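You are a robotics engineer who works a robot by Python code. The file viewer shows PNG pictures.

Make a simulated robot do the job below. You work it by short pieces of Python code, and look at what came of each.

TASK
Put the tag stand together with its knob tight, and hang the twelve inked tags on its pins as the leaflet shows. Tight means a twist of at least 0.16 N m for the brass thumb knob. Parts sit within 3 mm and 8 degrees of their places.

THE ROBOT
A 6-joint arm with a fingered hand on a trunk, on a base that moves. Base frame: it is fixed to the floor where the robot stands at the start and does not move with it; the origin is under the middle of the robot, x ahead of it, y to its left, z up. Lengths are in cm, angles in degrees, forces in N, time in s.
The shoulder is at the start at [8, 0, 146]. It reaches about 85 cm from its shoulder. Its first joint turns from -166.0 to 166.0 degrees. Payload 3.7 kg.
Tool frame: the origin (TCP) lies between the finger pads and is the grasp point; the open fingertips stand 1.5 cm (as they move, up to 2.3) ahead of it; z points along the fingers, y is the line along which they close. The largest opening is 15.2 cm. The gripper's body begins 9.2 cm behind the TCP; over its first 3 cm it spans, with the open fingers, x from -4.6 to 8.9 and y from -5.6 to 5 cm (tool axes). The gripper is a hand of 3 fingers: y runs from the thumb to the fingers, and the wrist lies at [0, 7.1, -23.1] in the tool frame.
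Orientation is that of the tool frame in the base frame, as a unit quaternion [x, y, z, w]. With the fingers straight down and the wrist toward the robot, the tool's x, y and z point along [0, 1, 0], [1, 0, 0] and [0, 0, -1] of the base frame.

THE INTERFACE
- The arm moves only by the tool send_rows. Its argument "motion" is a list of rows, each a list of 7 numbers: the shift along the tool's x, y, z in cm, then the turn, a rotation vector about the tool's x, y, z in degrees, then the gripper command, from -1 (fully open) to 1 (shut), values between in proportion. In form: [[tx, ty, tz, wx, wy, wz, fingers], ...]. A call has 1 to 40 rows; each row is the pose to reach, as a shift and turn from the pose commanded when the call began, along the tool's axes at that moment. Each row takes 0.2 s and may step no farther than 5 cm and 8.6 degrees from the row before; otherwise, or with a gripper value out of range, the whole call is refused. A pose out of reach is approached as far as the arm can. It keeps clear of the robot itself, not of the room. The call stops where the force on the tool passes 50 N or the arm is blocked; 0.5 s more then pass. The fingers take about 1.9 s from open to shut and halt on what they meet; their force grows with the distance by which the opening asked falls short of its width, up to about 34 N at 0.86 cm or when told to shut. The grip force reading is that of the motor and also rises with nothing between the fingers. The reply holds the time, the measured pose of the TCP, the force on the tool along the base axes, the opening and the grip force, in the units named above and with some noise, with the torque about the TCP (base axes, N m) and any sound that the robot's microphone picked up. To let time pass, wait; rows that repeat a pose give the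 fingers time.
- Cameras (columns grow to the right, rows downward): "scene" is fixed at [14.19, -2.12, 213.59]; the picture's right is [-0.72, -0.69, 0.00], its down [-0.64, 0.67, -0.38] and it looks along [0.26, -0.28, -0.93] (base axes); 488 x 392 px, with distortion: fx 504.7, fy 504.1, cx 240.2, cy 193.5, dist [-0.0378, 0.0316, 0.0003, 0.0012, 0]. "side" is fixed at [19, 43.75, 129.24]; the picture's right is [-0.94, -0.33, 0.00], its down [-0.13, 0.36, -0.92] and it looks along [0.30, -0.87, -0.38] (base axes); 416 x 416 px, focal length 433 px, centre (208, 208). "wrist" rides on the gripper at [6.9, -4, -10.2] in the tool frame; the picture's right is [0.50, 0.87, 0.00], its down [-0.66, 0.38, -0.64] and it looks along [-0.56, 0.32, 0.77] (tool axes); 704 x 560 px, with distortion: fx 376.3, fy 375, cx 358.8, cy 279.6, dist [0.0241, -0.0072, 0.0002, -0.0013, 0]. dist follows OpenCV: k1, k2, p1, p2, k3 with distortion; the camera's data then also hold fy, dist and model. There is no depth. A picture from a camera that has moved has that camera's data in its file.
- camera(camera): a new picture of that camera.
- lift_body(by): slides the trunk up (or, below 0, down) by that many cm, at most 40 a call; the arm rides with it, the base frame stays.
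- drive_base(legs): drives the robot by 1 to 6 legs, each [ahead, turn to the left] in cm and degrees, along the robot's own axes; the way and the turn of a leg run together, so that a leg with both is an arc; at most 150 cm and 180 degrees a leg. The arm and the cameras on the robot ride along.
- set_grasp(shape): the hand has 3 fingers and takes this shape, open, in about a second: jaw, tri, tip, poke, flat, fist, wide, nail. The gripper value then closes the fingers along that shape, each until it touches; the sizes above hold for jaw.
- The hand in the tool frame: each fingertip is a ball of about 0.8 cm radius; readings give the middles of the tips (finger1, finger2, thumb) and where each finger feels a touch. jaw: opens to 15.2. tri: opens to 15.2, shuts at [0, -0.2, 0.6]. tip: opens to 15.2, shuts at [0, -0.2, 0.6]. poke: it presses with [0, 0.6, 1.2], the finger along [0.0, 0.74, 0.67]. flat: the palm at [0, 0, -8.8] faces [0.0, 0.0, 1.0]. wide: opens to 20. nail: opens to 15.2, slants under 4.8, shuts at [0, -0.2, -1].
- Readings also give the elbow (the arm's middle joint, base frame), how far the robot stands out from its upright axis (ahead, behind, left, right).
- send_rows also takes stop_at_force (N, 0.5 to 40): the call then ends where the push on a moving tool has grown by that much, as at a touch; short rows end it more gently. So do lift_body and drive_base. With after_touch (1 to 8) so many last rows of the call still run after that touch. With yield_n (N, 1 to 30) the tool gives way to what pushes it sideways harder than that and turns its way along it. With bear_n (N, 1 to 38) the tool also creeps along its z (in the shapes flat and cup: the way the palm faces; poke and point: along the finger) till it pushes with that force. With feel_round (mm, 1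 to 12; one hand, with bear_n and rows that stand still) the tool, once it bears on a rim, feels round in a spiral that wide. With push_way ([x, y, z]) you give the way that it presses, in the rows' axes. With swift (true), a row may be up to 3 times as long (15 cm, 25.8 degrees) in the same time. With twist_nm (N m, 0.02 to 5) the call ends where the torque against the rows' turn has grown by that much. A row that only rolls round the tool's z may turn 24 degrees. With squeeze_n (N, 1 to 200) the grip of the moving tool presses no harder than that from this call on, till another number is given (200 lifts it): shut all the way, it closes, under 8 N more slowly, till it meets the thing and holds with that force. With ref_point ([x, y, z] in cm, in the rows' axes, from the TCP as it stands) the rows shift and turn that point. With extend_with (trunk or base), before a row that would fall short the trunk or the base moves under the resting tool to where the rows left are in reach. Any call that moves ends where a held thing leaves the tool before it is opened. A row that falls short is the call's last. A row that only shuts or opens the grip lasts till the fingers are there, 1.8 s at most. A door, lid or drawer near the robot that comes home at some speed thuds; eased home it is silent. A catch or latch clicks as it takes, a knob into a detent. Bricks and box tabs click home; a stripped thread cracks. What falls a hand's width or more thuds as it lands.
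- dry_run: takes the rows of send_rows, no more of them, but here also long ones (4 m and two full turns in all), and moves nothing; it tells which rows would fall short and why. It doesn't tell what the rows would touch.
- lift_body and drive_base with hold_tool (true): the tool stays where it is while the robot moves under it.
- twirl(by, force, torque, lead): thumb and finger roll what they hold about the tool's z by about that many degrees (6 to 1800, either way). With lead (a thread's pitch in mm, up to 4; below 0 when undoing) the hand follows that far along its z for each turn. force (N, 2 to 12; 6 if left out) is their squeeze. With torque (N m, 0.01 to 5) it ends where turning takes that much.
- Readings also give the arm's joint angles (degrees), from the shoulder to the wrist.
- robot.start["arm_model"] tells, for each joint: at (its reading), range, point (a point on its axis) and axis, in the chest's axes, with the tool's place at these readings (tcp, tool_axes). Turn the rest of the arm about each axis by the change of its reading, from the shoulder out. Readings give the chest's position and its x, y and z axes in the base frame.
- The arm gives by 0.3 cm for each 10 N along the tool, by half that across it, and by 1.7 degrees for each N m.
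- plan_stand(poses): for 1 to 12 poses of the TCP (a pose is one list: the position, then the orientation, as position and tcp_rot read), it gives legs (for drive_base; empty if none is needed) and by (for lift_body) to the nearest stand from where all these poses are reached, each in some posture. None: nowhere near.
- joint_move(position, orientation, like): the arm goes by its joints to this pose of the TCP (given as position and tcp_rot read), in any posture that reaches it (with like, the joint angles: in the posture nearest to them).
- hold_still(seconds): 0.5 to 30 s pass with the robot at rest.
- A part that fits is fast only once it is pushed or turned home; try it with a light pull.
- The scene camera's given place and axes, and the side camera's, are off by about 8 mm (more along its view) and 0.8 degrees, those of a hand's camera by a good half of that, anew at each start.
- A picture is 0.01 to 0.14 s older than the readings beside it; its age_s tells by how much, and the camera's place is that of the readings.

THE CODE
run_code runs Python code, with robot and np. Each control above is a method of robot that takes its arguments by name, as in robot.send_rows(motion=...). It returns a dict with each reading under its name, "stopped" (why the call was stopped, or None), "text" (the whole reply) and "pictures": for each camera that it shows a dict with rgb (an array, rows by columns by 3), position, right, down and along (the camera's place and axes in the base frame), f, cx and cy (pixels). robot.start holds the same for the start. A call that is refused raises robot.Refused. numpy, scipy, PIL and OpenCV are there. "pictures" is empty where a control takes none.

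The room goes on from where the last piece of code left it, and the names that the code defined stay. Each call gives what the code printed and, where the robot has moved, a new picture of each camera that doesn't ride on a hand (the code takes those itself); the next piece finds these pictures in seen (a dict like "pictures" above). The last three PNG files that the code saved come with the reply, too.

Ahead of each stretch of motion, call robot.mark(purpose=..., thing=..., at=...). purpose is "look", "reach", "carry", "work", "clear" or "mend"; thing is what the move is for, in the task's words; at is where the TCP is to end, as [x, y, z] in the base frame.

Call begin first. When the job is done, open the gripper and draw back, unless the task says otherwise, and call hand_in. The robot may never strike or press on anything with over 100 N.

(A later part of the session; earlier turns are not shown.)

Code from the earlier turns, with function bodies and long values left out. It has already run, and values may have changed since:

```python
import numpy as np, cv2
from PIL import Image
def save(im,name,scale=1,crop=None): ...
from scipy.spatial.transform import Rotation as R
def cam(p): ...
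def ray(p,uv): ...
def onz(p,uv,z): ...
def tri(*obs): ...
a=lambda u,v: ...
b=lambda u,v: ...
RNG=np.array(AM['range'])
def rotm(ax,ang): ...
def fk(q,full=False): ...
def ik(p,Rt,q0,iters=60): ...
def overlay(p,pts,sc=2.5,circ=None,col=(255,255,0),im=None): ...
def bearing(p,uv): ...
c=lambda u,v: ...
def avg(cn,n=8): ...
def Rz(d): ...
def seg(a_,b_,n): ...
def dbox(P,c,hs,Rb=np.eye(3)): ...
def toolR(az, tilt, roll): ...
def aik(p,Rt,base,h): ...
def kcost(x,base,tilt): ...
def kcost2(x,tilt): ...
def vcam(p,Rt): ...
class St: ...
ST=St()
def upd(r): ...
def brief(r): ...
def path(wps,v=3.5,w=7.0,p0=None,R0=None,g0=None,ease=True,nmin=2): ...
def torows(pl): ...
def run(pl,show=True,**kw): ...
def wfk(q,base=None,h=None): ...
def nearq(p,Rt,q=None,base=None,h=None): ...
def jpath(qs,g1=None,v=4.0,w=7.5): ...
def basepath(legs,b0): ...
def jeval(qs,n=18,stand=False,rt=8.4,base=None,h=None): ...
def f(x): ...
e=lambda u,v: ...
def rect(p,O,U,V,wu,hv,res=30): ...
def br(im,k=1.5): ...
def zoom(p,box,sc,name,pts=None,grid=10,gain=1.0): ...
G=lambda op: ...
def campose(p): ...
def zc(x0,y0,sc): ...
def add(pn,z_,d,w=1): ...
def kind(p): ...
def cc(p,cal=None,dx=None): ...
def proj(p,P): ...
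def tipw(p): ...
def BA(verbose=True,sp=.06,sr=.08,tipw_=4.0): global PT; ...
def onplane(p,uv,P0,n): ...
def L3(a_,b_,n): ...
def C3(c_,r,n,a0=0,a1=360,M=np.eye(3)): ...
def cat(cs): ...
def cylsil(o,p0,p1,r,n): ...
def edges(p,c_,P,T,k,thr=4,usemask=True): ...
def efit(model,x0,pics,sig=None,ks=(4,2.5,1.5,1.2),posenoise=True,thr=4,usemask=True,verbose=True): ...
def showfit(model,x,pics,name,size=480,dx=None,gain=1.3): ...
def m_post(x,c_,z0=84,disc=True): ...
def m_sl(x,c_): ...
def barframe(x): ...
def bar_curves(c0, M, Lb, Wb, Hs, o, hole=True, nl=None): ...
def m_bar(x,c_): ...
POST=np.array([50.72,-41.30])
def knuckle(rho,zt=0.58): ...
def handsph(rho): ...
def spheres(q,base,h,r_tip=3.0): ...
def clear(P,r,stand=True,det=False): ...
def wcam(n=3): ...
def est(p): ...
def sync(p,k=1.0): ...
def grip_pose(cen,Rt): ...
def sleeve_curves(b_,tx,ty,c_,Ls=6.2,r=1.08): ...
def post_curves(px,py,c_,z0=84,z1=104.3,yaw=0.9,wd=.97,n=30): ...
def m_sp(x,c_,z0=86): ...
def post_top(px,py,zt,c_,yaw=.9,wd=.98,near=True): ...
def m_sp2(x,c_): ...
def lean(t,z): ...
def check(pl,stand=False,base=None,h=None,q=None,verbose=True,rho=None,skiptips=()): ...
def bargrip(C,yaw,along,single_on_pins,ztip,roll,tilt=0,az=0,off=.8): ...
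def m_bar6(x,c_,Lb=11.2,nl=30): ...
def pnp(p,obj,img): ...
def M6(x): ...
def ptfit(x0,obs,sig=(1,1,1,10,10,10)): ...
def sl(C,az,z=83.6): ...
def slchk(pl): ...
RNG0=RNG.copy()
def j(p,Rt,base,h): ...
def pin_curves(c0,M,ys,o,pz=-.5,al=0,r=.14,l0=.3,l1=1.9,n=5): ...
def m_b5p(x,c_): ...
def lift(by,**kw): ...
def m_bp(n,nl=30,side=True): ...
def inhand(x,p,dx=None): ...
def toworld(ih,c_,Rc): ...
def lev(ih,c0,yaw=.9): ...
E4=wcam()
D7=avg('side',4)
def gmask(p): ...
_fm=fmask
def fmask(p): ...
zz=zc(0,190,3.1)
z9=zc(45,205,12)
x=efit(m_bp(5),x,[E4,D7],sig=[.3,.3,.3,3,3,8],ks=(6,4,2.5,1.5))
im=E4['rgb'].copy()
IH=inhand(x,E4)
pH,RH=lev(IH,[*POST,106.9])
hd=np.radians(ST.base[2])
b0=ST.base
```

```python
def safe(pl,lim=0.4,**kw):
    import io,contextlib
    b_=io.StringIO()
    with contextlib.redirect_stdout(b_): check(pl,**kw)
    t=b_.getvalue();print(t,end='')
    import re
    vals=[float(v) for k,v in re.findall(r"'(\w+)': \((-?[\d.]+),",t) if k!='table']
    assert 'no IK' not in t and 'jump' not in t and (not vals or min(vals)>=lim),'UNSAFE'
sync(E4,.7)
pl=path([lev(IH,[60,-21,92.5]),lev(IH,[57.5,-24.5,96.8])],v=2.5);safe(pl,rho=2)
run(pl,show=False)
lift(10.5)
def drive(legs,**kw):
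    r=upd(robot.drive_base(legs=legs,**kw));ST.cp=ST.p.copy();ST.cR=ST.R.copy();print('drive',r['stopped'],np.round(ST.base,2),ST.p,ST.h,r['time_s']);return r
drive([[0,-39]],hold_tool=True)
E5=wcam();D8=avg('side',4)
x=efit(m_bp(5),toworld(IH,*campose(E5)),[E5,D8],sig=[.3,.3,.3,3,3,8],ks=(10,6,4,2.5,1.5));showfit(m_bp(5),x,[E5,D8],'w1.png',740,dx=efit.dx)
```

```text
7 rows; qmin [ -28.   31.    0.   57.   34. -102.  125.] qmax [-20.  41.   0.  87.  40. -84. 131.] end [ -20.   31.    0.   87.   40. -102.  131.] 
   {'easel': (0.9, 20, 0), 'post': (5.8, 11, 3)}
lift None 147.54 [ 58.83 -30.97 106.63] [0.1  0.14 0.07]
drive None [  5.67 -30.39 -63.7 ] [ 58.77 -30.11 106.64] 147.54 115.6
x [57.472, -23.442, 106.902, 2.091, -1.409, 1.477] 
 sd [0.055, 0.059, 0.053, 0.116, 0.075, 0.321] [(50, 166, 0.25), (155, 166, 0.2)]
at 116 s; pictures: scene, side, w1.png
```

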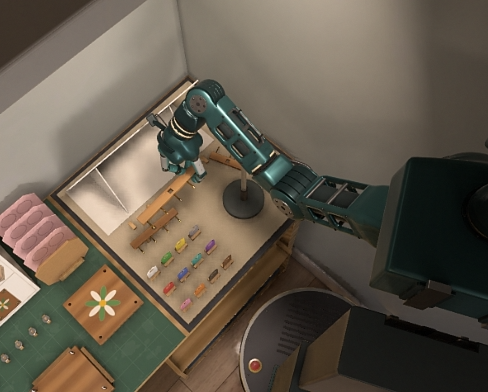

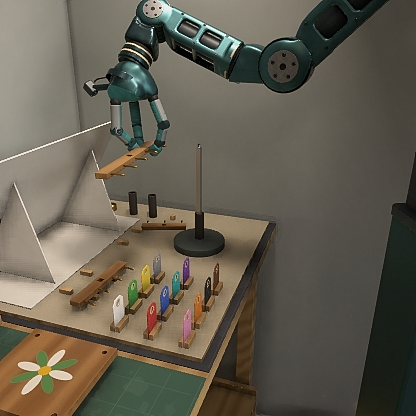

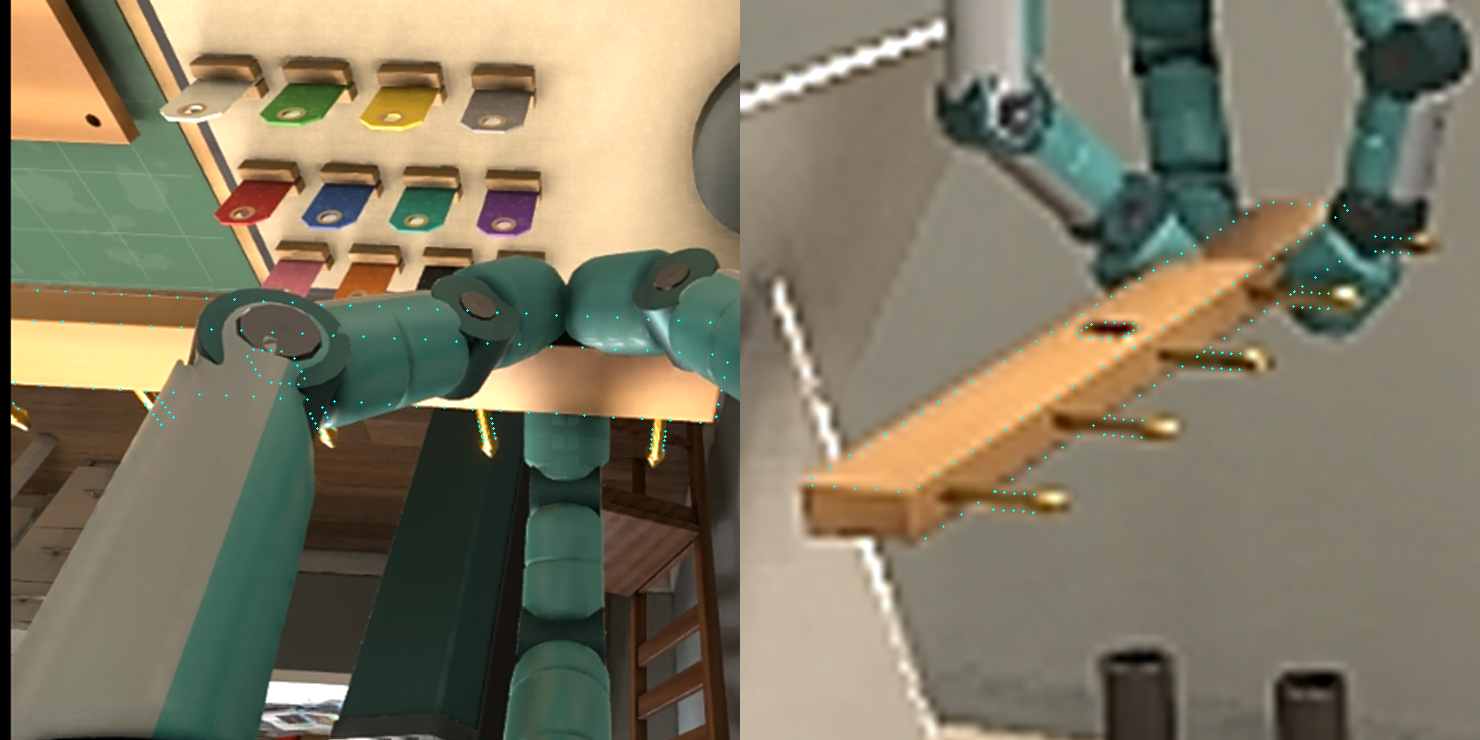

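```python
IH=inhand(x,E5);sync(E5,.6)
pl=path([lev(IH,[56.5,-33,107.3]),lev(IH,[53.5,-39.8,107.1]),lev(IH,[*POST,106.8])],v=2.6);safe(pl,rho=2.5)
run(pl);E6=wcam();D9=avg('side',6)
x=efit(m_bp(5),toworld(IH,*campose(E6)),[E6,D9],sig=[.3,.3,.3,3,3,8],ks=(6,4,2.5,1.5));showfit(m_bp(5),x,[E6,D9],'w1.png',740,dx=efit.dx);save(E6['rgb'],'w2.png',2)
```

```text
10 rows; qmin [ -63.   31.    0.   76.   38. -111.  119.] qmax [-40.  37.   0.  87.  46. -96. 131.] end [ -40.   31.    0.   87.   46. -111.  119.] 
   {'wall': (2.3, 15, 9), 'post': (2.5, 38, 5)}
{'stopped': None, 'time_s': 118.1, 'position': [52.09, -47.76, 106.18], 'contact_force': [0.3, -0.2, 0.0], 'moment': [0.02, 0.0, 0.0], 'opening': 1.97, 'grasp_force': 15.8, 'fingertips': [[0.84, 0.46, 0.25], [-2.13, 1.32, 0.43], [-0.02, -0.72, 0.31]], 'joint angles': [-40.1, 30.8, 0.0, 87.0, 45.5, -111.4, 118.7], 'chest position': [5.67, -30.43, 147.54]}
    touch: [[0.51, 0.48, 0.24], [-1.68, 1.0, 0.44], [-0.11, -0.6, 0.36]]
    joints allow a turn about the tool's z of: [60.0, 0.0]
  err [ 0.07  0.07 -0.12] [-0.19  0.22  0.14]
x [50.797, -41.22, 106.71, 0.881, -0.113, -0.148] 
 sd [0.054, 0.061, 0.054, 0.127, 0.086, 0.373] [(45, 166, 0.27), (157, 166, 0.25)]
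at 118 s; pictures: scene, side, w1.png, w2.png
```

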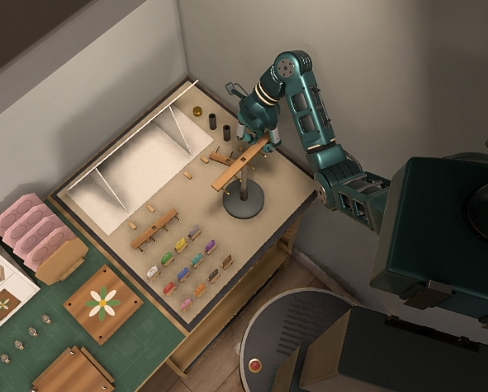

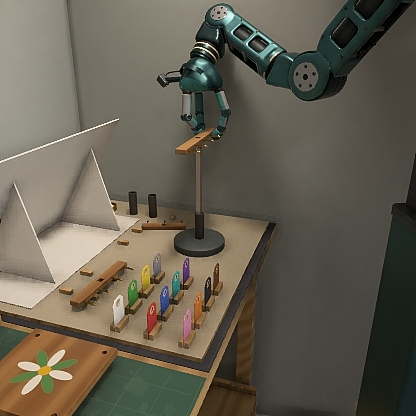

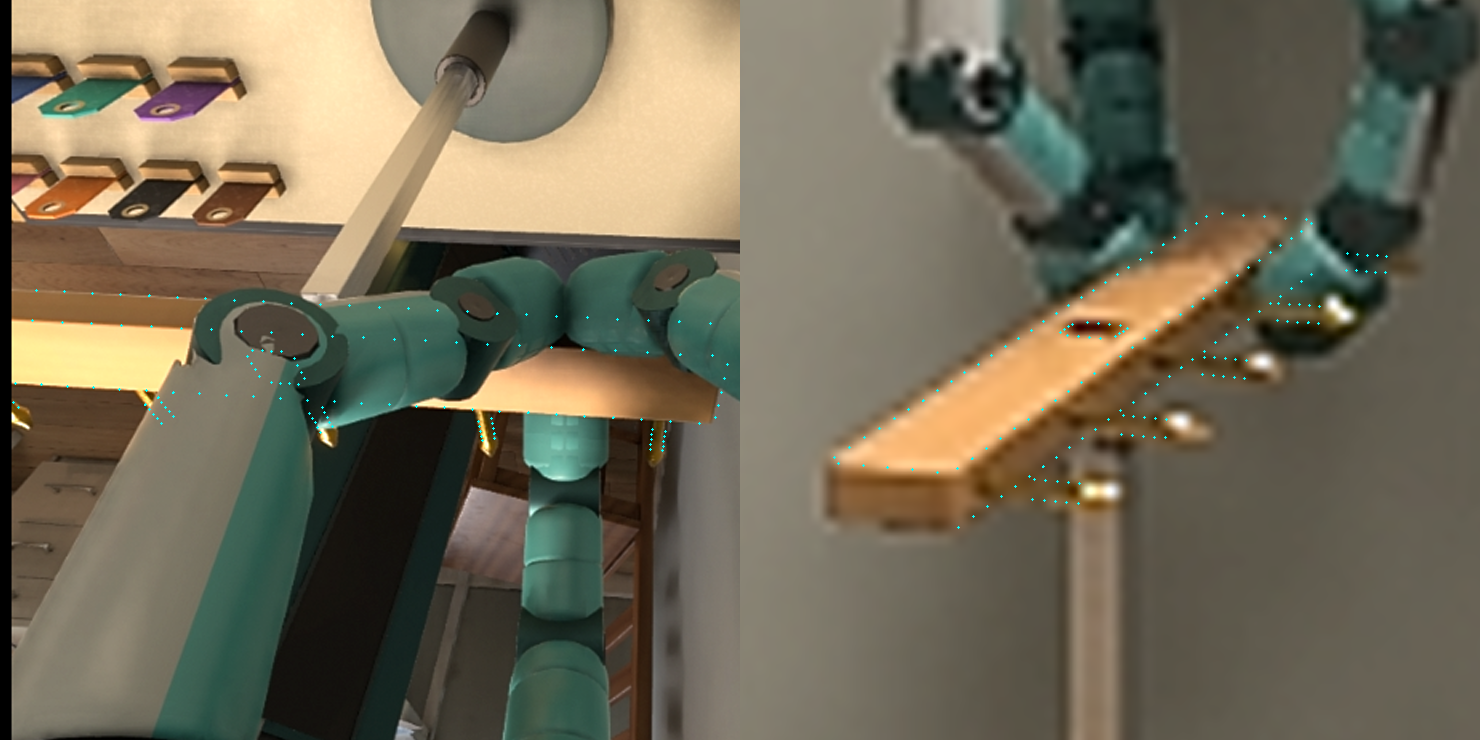

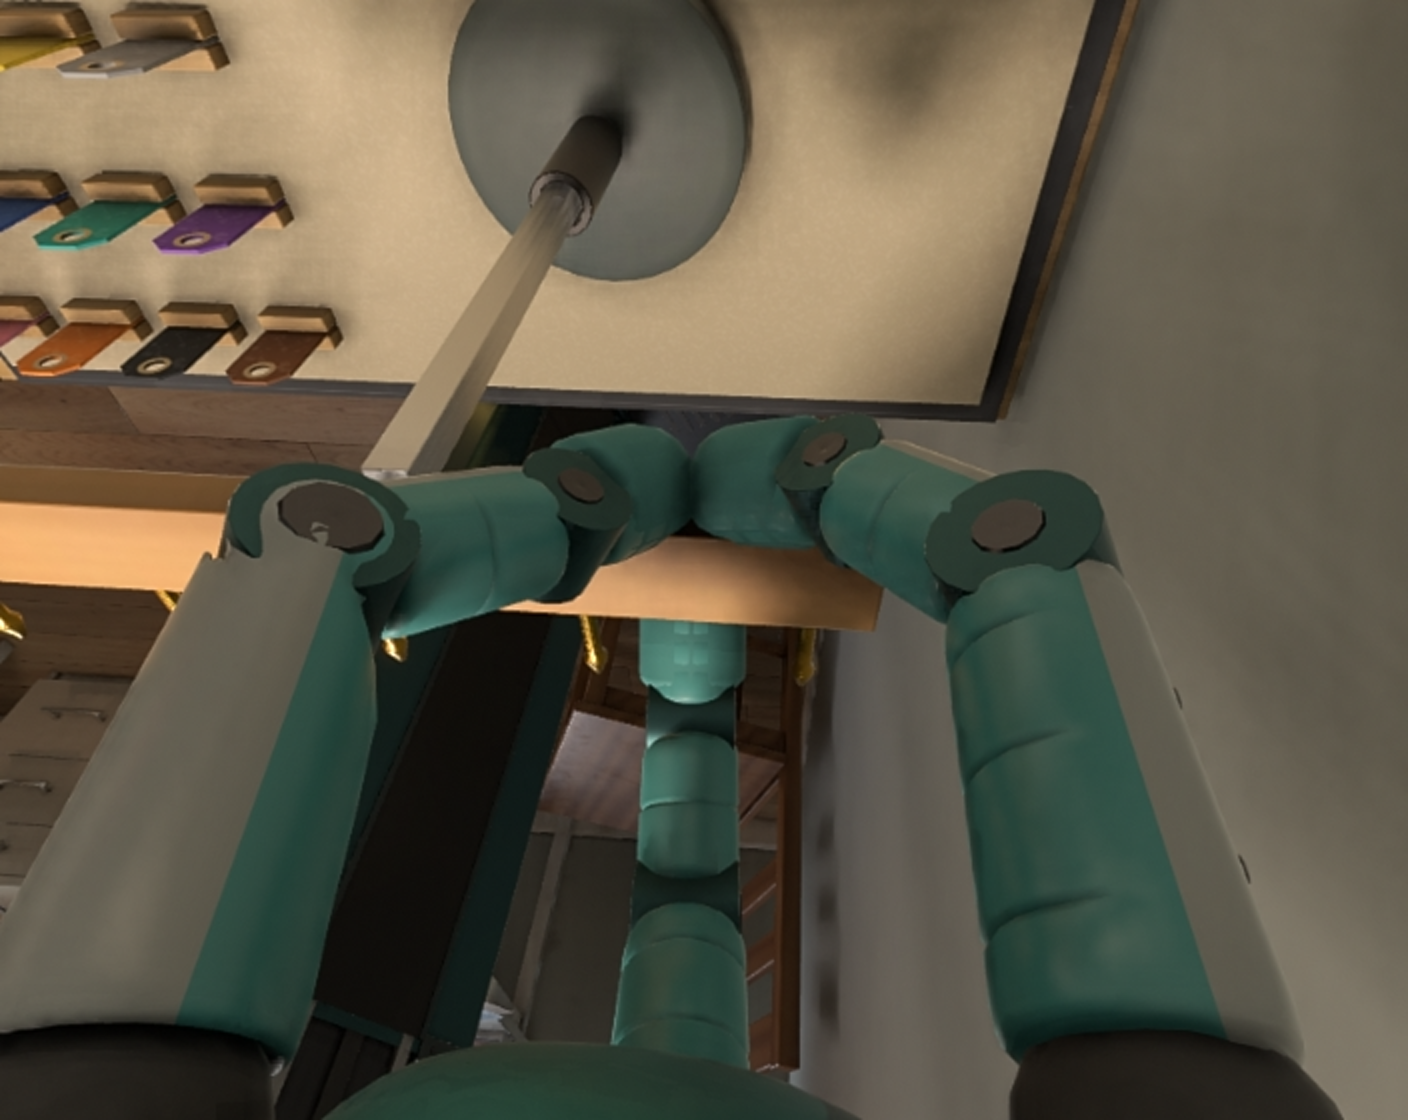

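```python
def m_barpost(n,z0=92,back=True):
    mb=m_bp(n,nl=45);mb.back=back
    def f(x,c_):
        cs=[mb(x[:6],c_)]+post_curves(x[6],x[7],c_,z0,103.3 if kind(c_)!='S' else 101,n=25)
        Lb=2.4+4.4*(n-1);M=M6(x);c0=np.array(x[:3])
        if kind(c_)=='w': cs+=post_top(x[6],x[7],x[8],c_)[:2]
        elif kind(c_)=='D': cs+=[L3(c0+M@[-1,Lb/2,-1],c0+M@[1,Lb/2,-1],6),L3(c0+M@[1.095,Lb/2,-.1],c0+M@[1.095,Lb/2,-.9],4)]
        return cat(cs)
    return f
def holeoff(x):
    b_=np.array(x[:3])+M6(x)@[0,0,-1];return np.r_[b_[:2]-x[6:8],b_[2]-x[8]]
S2=avg('scene',6)
for pics in ([E6,D9,S2],[E6,D9],[E6]):
    xx=efit(m_barpost(5),list(x[:6])+[*POST,104.42],pics,sig=[.3,.3,.3,3,3,8,.2,.2,.05],ks=(4,2.5,1.5,1.2),thr=3);print('  offset',holeoff(xx).round(3))
    if len(pics)==3: showfit(m_barpost(5),xx,pics[:2],'w1.png',740,dx=efit.dx);x6=xx;dx6=efit.dx
zoom(E6,(140,190,460,350),4.5,'w2.png',proj(cc(E6,dx=dx6[0]),m_barpost(5)(x6,cc(E6))[0]));
```

```text
x [50.837, -41.251, 106.685, 0.842, -0.08, -0.011, 50.721, -41.425, 104.42] 
 sd [0.046, 0.05, 0.051, 0.084, 0.071, 0.278, 0.056, 0.06, 0.05] [(106, 277, 0.24), (248, 271, 0.22), (231, 261, 0.18)]
  offset [0.117 0.173 1.265]
x [50.803, -41.218, 106.682, 0.904, -0.133, 0.094, 50.689, -41.4, 104.42] 
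 sd [0.052, 0.057, 0.052, 0.105, 0.074, 0.288, 0.06, 0.066, 0.05] [(105, 277, 0.24), (244, 271, 0.22)]
  offset [0.112 0.18  1.262]
x [50.901, -41.216, 106.778, 0.904, -0.16, -0.361, 50.587, -41.294, 104.42] 
 sd [0.064, 0.059, 0.066, 0.184, 0.145, 0.373, 0.077, 0.072, 0.05] [(108, 277, 0.13)]
  offset [0.321 0.075 1.358]
at 118 s; pictures: w1.png, w2.png
```

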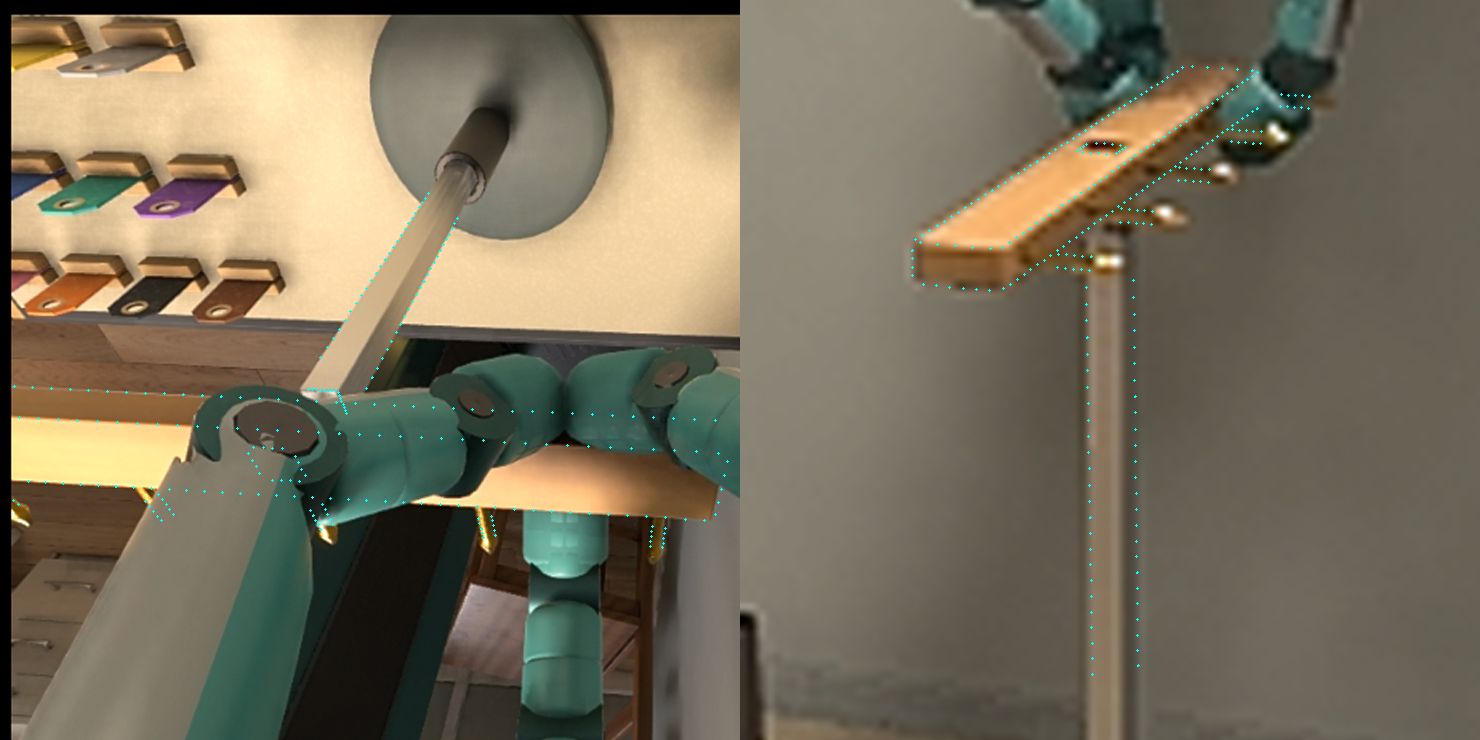

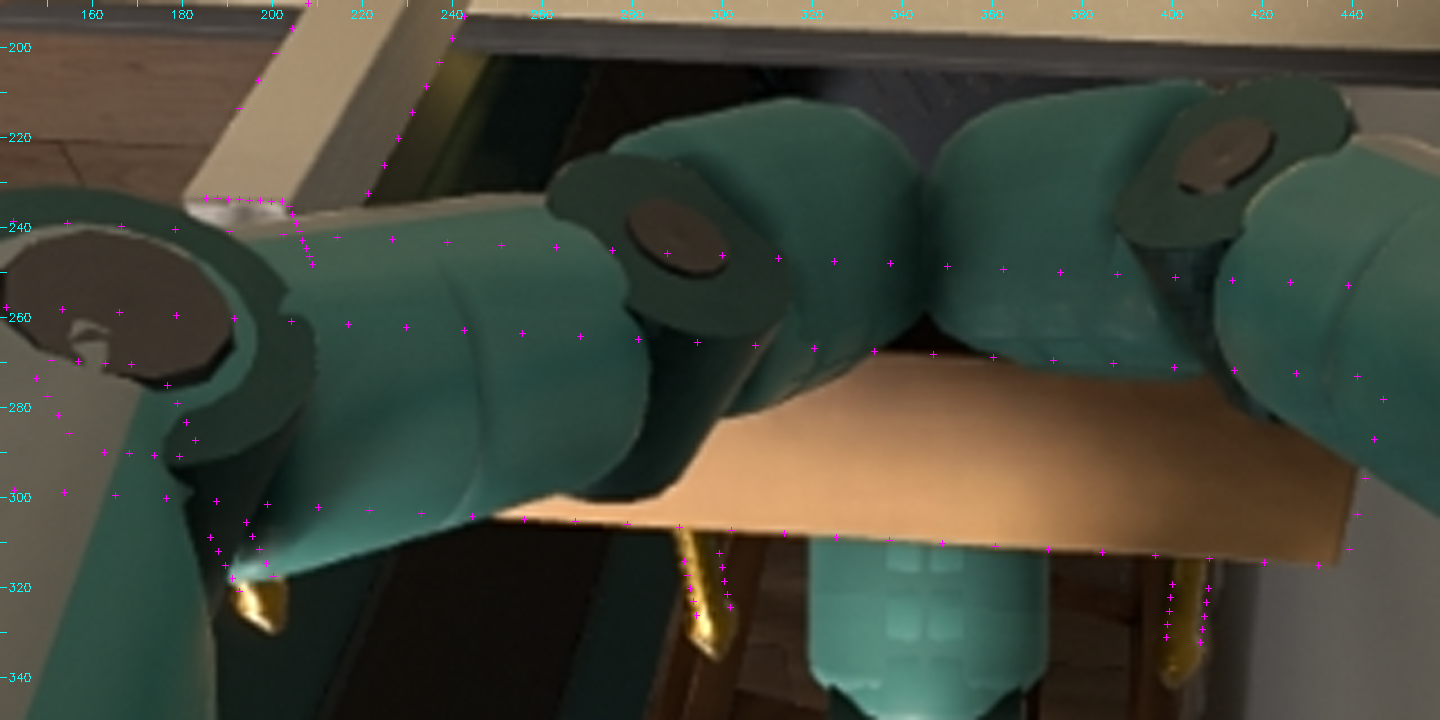

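```python
p0=ST.cp+[-.14,-.17,0]
r=run([(p0+[0,0,-d],ST.cR,1.0) for d in (.15,.4,.7,1.0)],stop_at_force=1.5)
def look_bar(n,x0,z0=92,back=True,name='w1.png'):
    Wp=wcam();Dp=avg('side',6);Sp=avg('scene',4)
    for pics in ([Wp],[Wp,Dp,Sp]):
        xx=efit(m_barpost(n,z0,back),x0,pics,sig=[.3,.3,.3,3,3,8,.2,.2,.05],ks=(6,4,2.5,1.5,1.2),thr=3);print('  offset',holeoff(xx).round(3))
    showfit(m_barpost(n,z0,back),xx,pics[:2],name,740,dx=efit.dx)
    return xx,Wp,Dp
x7,E7,D10=look_bar(5,x6+[-.14,-.17,-1,0,0,0,0,0,0])
```

```text
{'stopped': None, 'time_s': 119.4, 'position': [51.82, -47.96, 105.21], 'contact_force': [0.9, -0.1, 0.7], 'moment': [-0.03, 0.02, 0.01], 'opening': 1.94, 'grasp_force': 16.1, 'fingertips': [[0.84, 0.51, 0.16], [-2.13, 1.32, 0.43], [-0.02, -0.72, 0.31]], 'joint angles': [-39.7, 30.2, 0.0, 85.8, 45.1, -110.4, 117.1], 'chest position': [5.67, -30.41, 147.54]}
    touch: [[0.45, 0.44, 0.2], [-1.69, 1.04, 0.53], [-0.11, -0.57, 0.35]]
    joints allow a turn about the tool's z of: [60.0, -10.0]
  err [-0.06  0.04 -0.09] [-0.27  0.36  0.15]
x [50.777, -41.534, 105.783, 0.325, 0.235, 0.037, 50.654, -41.341, 104.42] 
 sd [0.063, 0.06, 0.065, 0.237, 0.194, 0.371, 0.075, 0.072, 0.05] [(105, 277, 0.12)]
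  offset [ 0.123 -0.189  0.363]
x [50.678, -41.534, 105.66, 0.804, -0.131, 0.75, 50.742, -41.445, 104.42] 
 sd [0.045, 0.05, 0.051, 0.086, 0.072, 0.279, 0.055, 0.06, 0.05] [(110, 277, 0.22), (250, 271, 0.22), (229, 261, 0.2)]
  offset [-0.077 -0.092  0.24 ]
at 119 s; pictures: scene, side, w1.png
```

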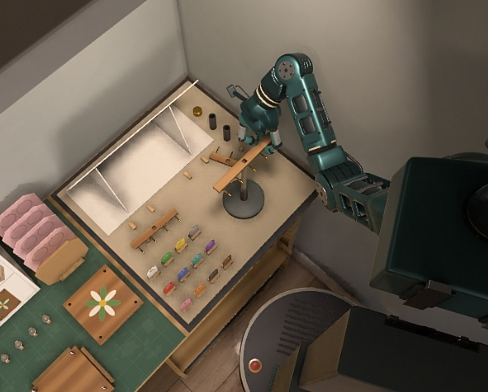

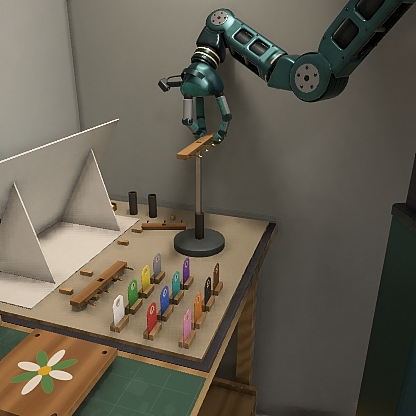

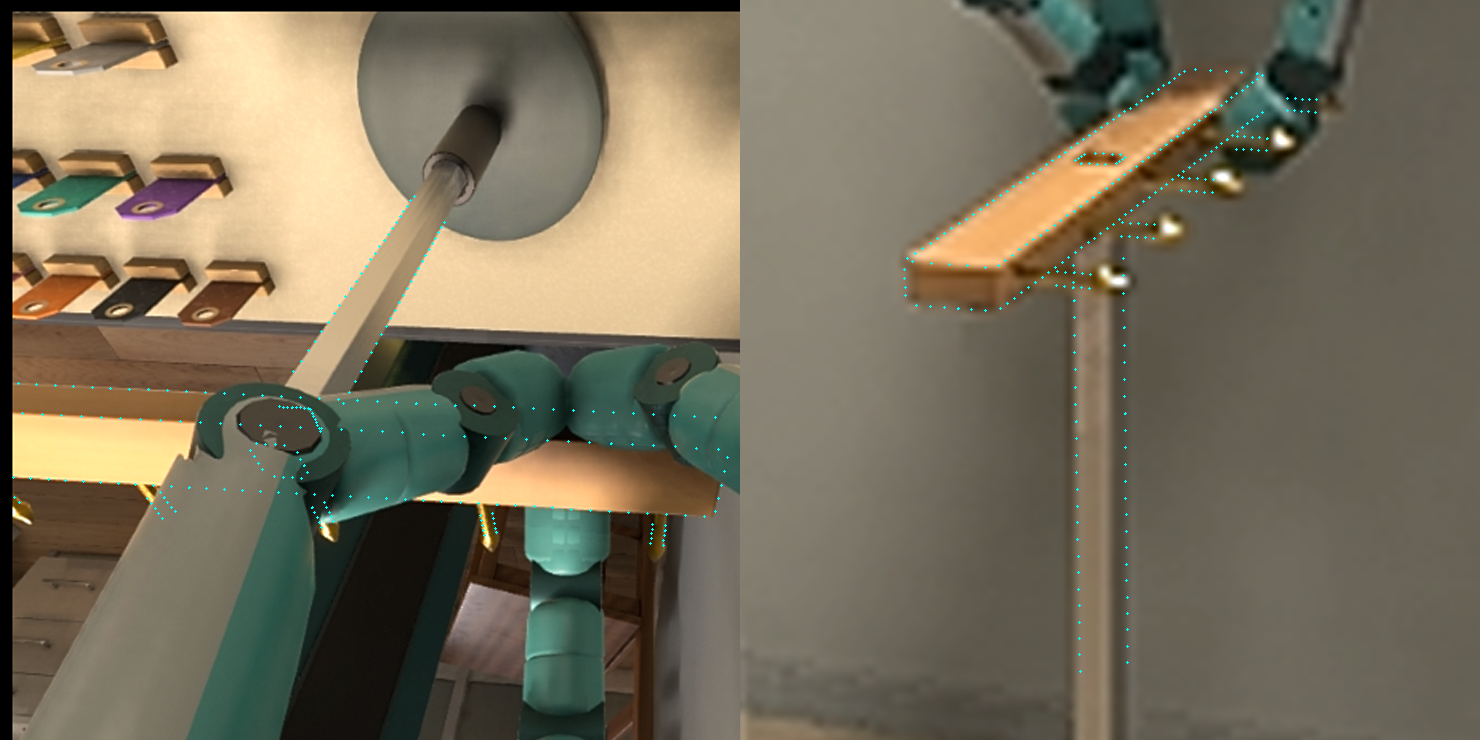

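```python
p0=ST.cp+[.06,.08,0]
r=run([(p0+[0,0,-d],ST.cR,1.0) for d in (.05,.2,.35,.5,.65,.8,1.0)],stop_at_force=1.5)
x8,E8,D11=look_bar(5,x7+[.06,.08,ST.p[2]-E7['tp'][2],0,0,0,0,0,0])
```

```text
{'stopped': None, 'time_s': 121.3, 'position': [51.98, -48.03, 104.34], 'contact_force': [-0.1, -0.4, -1.0], 'moment': [0.04, 0.0, -0.02], 'opening': 1.94, 'grasp_force': 15.9, 'fingertips': [[0.84, 0.51, 0.16], [-2.13, 1.32, 0.43], [-0.02, -0.72, 0.31]], 'joint angles': [-39.9, 29.8, 0.0, 84.3, 44.6, -109.0, 115.8], 'chest position': [5.67, -30.41, 147.54]}
    touch: [[0.59, 0.47, 0.18], [-1.66, 0.99, 0.48], [-0.11, -0.55, 0.24]]
    joints allow a turn about the tool's z of: [60.0, -10.0]
  err [ 0.04 -0.11  0.04] [-0.27  0.36  0.15]
x [50.581, -41.516, 104.781, -1.261, 2.844, 0.487, 50.544, -41.264, 104.42] 
 sd [0.063, 0.06, 0.065, 0.248, 0.201, 0.394, 0.077, 0.073, 0.05] [(98, 277, 0.15)]
  offset [ 0.03  -0.202 -0.638]
x [50.782, -41.476, 104.869, 0.973, 1.016, 0.048, 50.657, -41.36, 104.42] 
 sd [0.045, 0.05, 0.051, 0.085, 0.071, 0.275, 0.056, 0.06, 0.05] [(100, 277, 0.22), (247, 271, 0.19), (235, 261, 0.22)]
  offset [ 0.125 -0.099 -0.55 ]
at 121 s; pictures: scene, side, w1.png
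```

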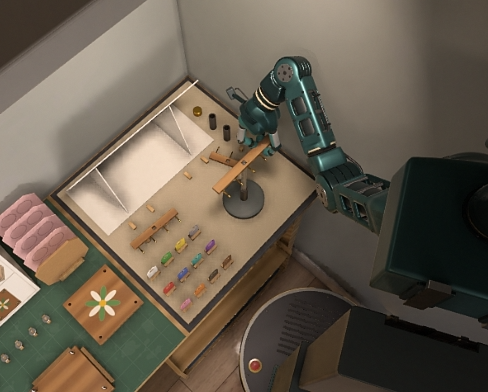

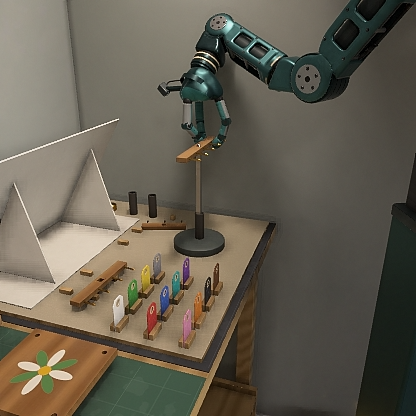

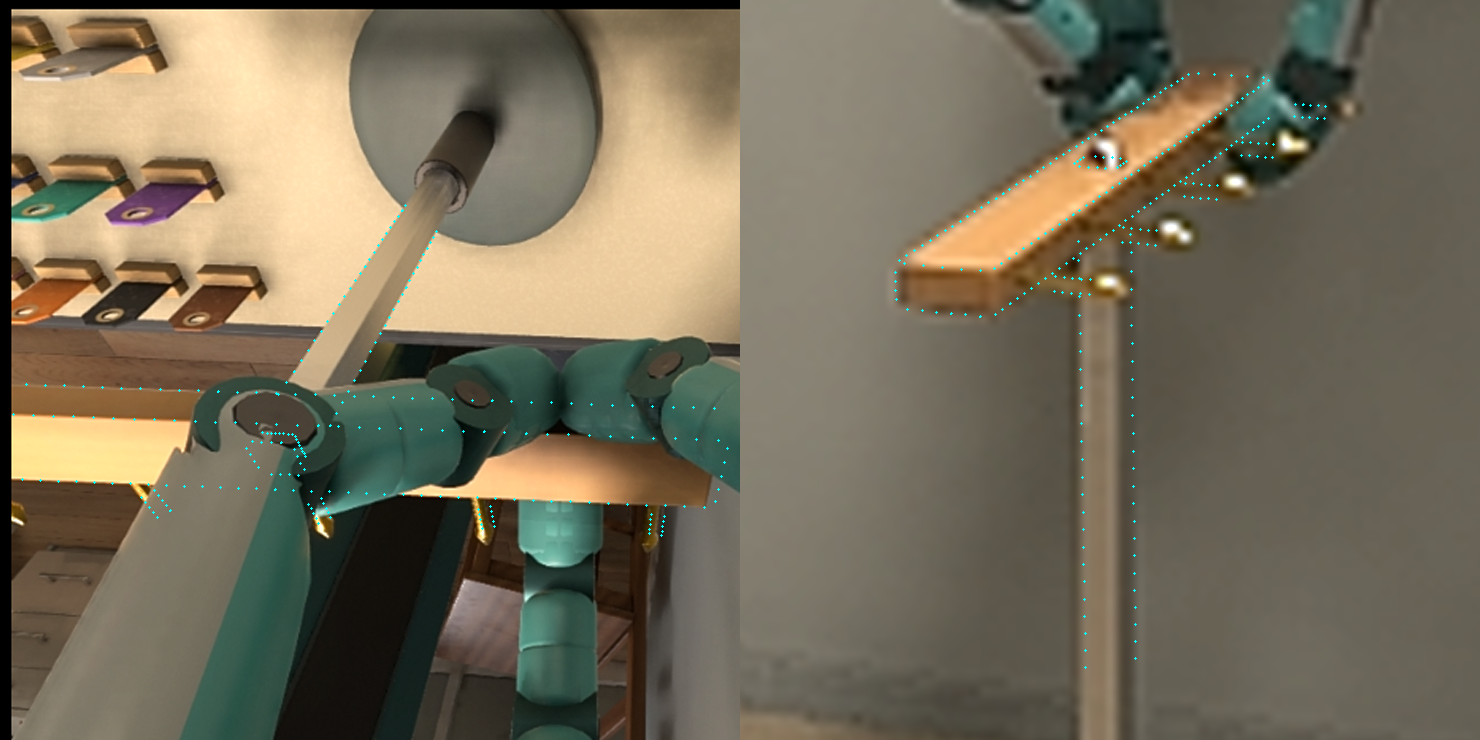

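```python
p0=ST.cp+[-.04,.08,0]
pl=[(p0+[0,0,-d],ST.cR,1.0) for d in (.3,.8,1.5,2.3,3.1,3.9,4.5)];safe(pl,rho=2)
r=run(pl,stop_at_force=2)
x9,E9,D12=look_bar(5,x8+[-.04,.08,ST.p[2]-E8['tp'][2],0,0,0,0,0,0],z0=90)
```

```text
7 rows; qmin [ -40.   28.    0.   78.   43. -108.  110.] qmax [ -40.   29.    0.   85.   45. -102.  115.] end [ -40.   28.    0.   78.   43. -102.  110.] 
   {'wall': (2.2, 15, 4), 'post': (3.0, 46, 1)}
{'stopped': "stopped in row 5: the force on the tool changed by as much as was asked; the commanded pose now lies on the row's line, as far along as the tool got", 'time_s': 123.0, 'position': [51.94, -47.91, 102.59], 'contact_force': [0.8, -0.4, 0.2], 'moment': [0.02, -0.01, 0.01], 'opening': 1.89, 'grasp_force': 15.9, 'fingertips': [[0.84, 0.51, 0.16], [-2.13, 1.32, 0.43], [-0.02, -0.72, 0.31]], 'joint angles': [-39.8, 28.7, 0.0, 82.3, 44.0, -106.9, 113.6], 'chest position': [5.72, -30.43, 147.53]}
    touch: [[0.43, 0.53, 0.27], [-1.69, 0.89, 0.49], [-0.06, -0.58, 0.37]]
    joints allow a turn about the tool's z of: [60.0, -10.0]
    stopped in row 5: the force on the tool changed by as much as was asked; the commanded pose now lies on the row's line, as far along as the tool got
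  err [ 0.04 -0.07  2.79] [-0.02  0.41  0.26]
x [50.607, -41.494, 103.282, -1.702, 3.739, 0.778, 50.594, -41.193, 104.42] 
 sd [0.062, 0.06, 0.065, 0.232, 0.189, 0.411, 0.078, 0.074, 0.05] [(93, 277, 0.13)]
  offset [ 1.000e-03 -2.350e-01 -2.136e+00]
x [50.666, -41.361, 103.279, 0.594, 1.81, 1.103, 50.696, -41.321, 104.42] 
 sd [0.045, 0.05, 0.051, 0.086, 0.07, 0.285, 0.056, 0.061, 0.05] [(99, 277, 0.21), (241, 271, 0.17), (228, 261, 0.24)]
  offset [-0.05  -0.008 -2.14 ]
at 123 s; pictures: scene, side, w1.png
```

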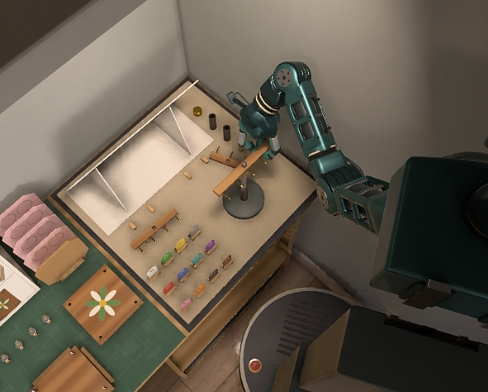

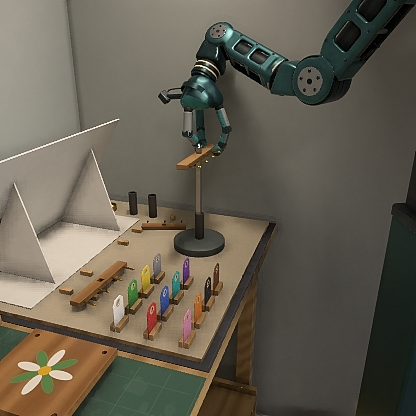

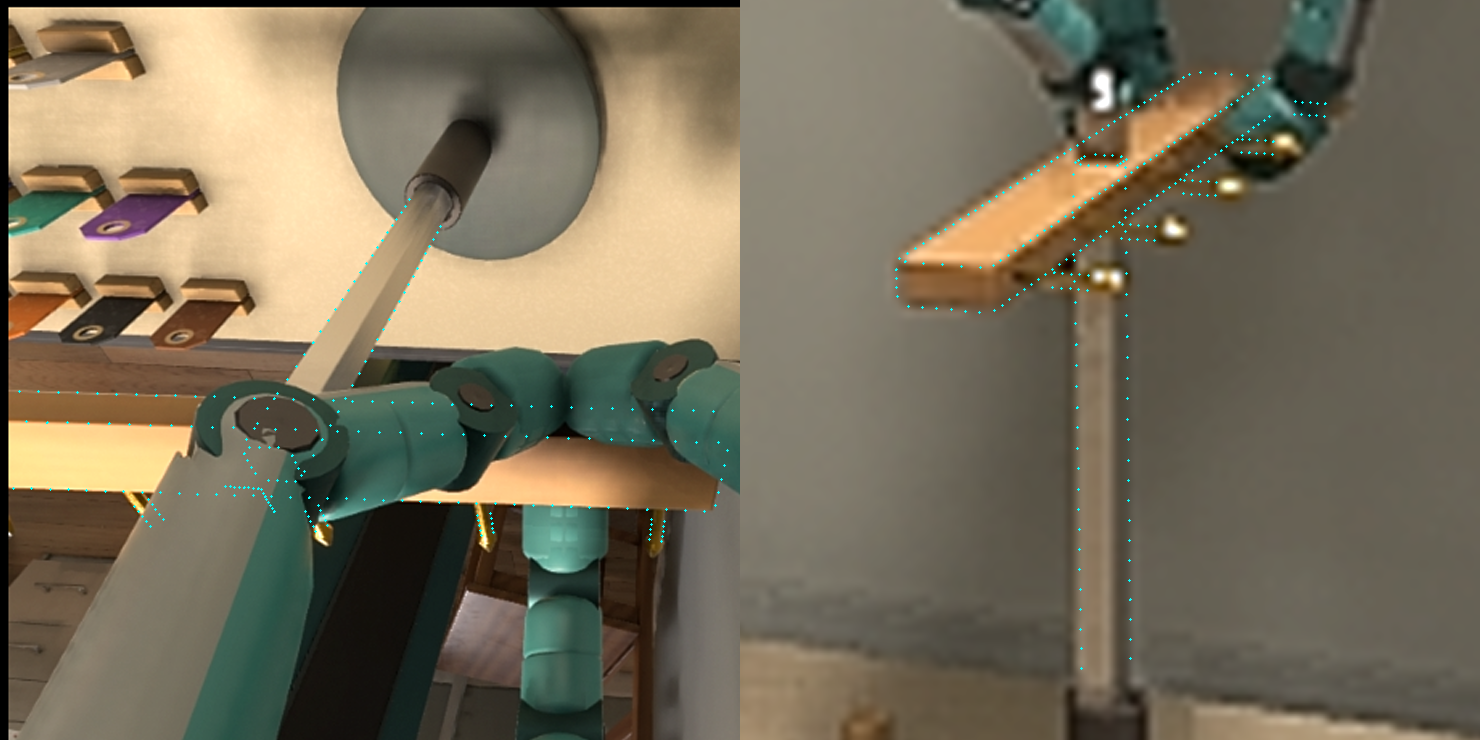

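```python
ims=[zoom(p,(0,225,470,345),3.1,None) for p in (E6,E7,E8,E9)]
Image.fromarray(np.vstack(ims)).save('w1.png')
for p in (E6,E7,E8,E9): print(est(p)[0].round(2),p['fk'][0].round(2))
print(ST.cp)
```

```text
[ 52.08 -47.75 106.19] [ 52.08 -47.81 106.38]
[ 51.89 -48.01 105.23] [ 51.93 -48.07 105.38]
[ 51.96 -47.94 104.3 ] [ 52.03 -47.95 104.41]
[ 51.92 -47.86 102.63] [ 51.86 -47.93 102.65]
[ 51.94 -47.91 102.59]
at 123 s; pictures: w1.png
```

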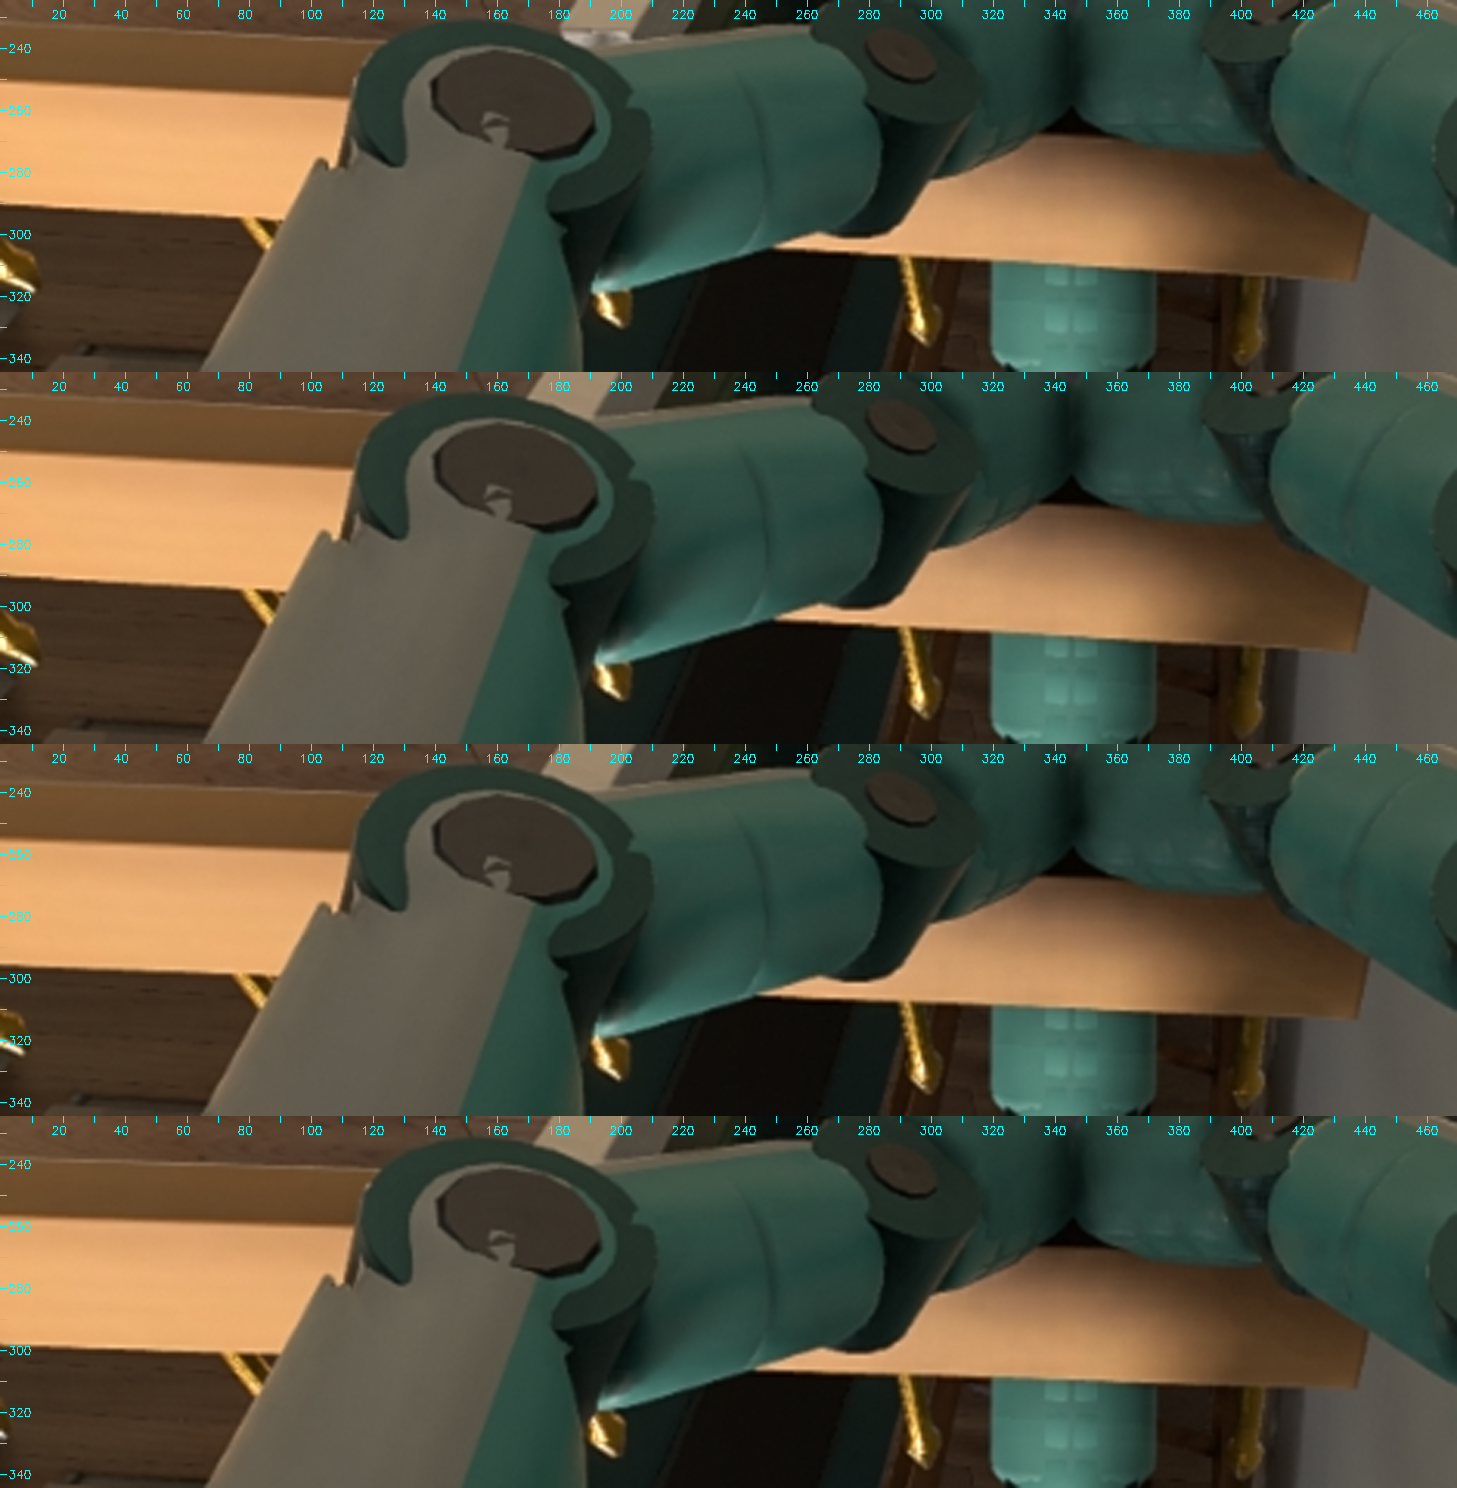

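```python
def about(p,Rt,c0,rv):
    d=R.from_rotvec(np.radians(rv)).as_matrix();return np.array(c0)+d@(p-np.array(c0)),d@Rt
c0=np.r_[x9[:2],x9[2]-.5]
p0,R0_=about(ST.cp,ST.cR,c0,[-2.8,-1.0,0])
pl=[(p0+[0,0,-d],R0_,1.0) for d in (.5,1.0,1.8,2.8,3.8,4.8,5.6)];safe(pl,rho=2)
r=run(pl,stop_at_force=4)
def look_side(n,x0,sig=[.1,.1,.3,2,3,3]):
    Dp=avg('side',5);Sp=avg('scene',3);mb=m_bp(n)
    xx=efit(mb,x0,[Dp,Sp],sig=sig,ks=(2,2,2,1.5,1.2),thr=3);showfit(mb,xx,[Dp,Sp],'w1.png',700,dx=efit.dx);return xx
x10=look_side(5,np.r_[x9[:2],x9[2]+ST.p[2]-p0[2],.8,0,0])
```

```text
7 rows; qmin [ -41.   26.    0.   76.   40. -106.  106.] qmax [-41.  27.   0.  85.  41. -98. 113.] end [-41.  26.   0.  76.  40. -98. 106.] 
   {'wall': (3.3, 15, 0), 'post': (2.9, 44, 2)}
{'stopped': "stopped in row 5: the force on the tool changed by as much as was asked; the commanded pose now lies on the row's line, as far along as the tool got", 'time_s': 125.1, 'position': [51.81, -47.92, 99.95], 'contact_force': [0.8, -2.2, 1.6], 'moment': [0.05, 0.05, -0.01], 'opening': 2.04, 'grasp_force': 16.0, 'fingertips': [[0.84, 0.51, 0.16], [-2.13, 1.32, 0.43], [0.07, -0.74, 0.27]], 'joint angles': [-41.0, 26.3, 0.0, 81.5, 40.7, -102.5, 110.1], 'chest position': [5.69, -30.59, 147.52]}
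    touch: [[0.56, 0.44, 0.25], [-1.71, 0.99, 0.48], [-0.21, -0.69, 0.23]]
    joints allow a turn about the tool's z of: [60.0, -20.0]
    stopped in row 5: the force on the tool changed by as much as was asked; the commanded pose now lies on the row's line, as far along as the tool got
  err [-0.13 -0.01  2.62] [ 0.08 -0.29  0.01]
x [50.81, -41.59, 100.308, -0.056, 2.114, -5.742] 
 sd [0.061, 0.073, 0.092, 0.185, 0.169, 0.808] [(112, 166, 0.47), (149, 166, 0.27)]
at 125 s; pictures: scene, side, w1.png
```

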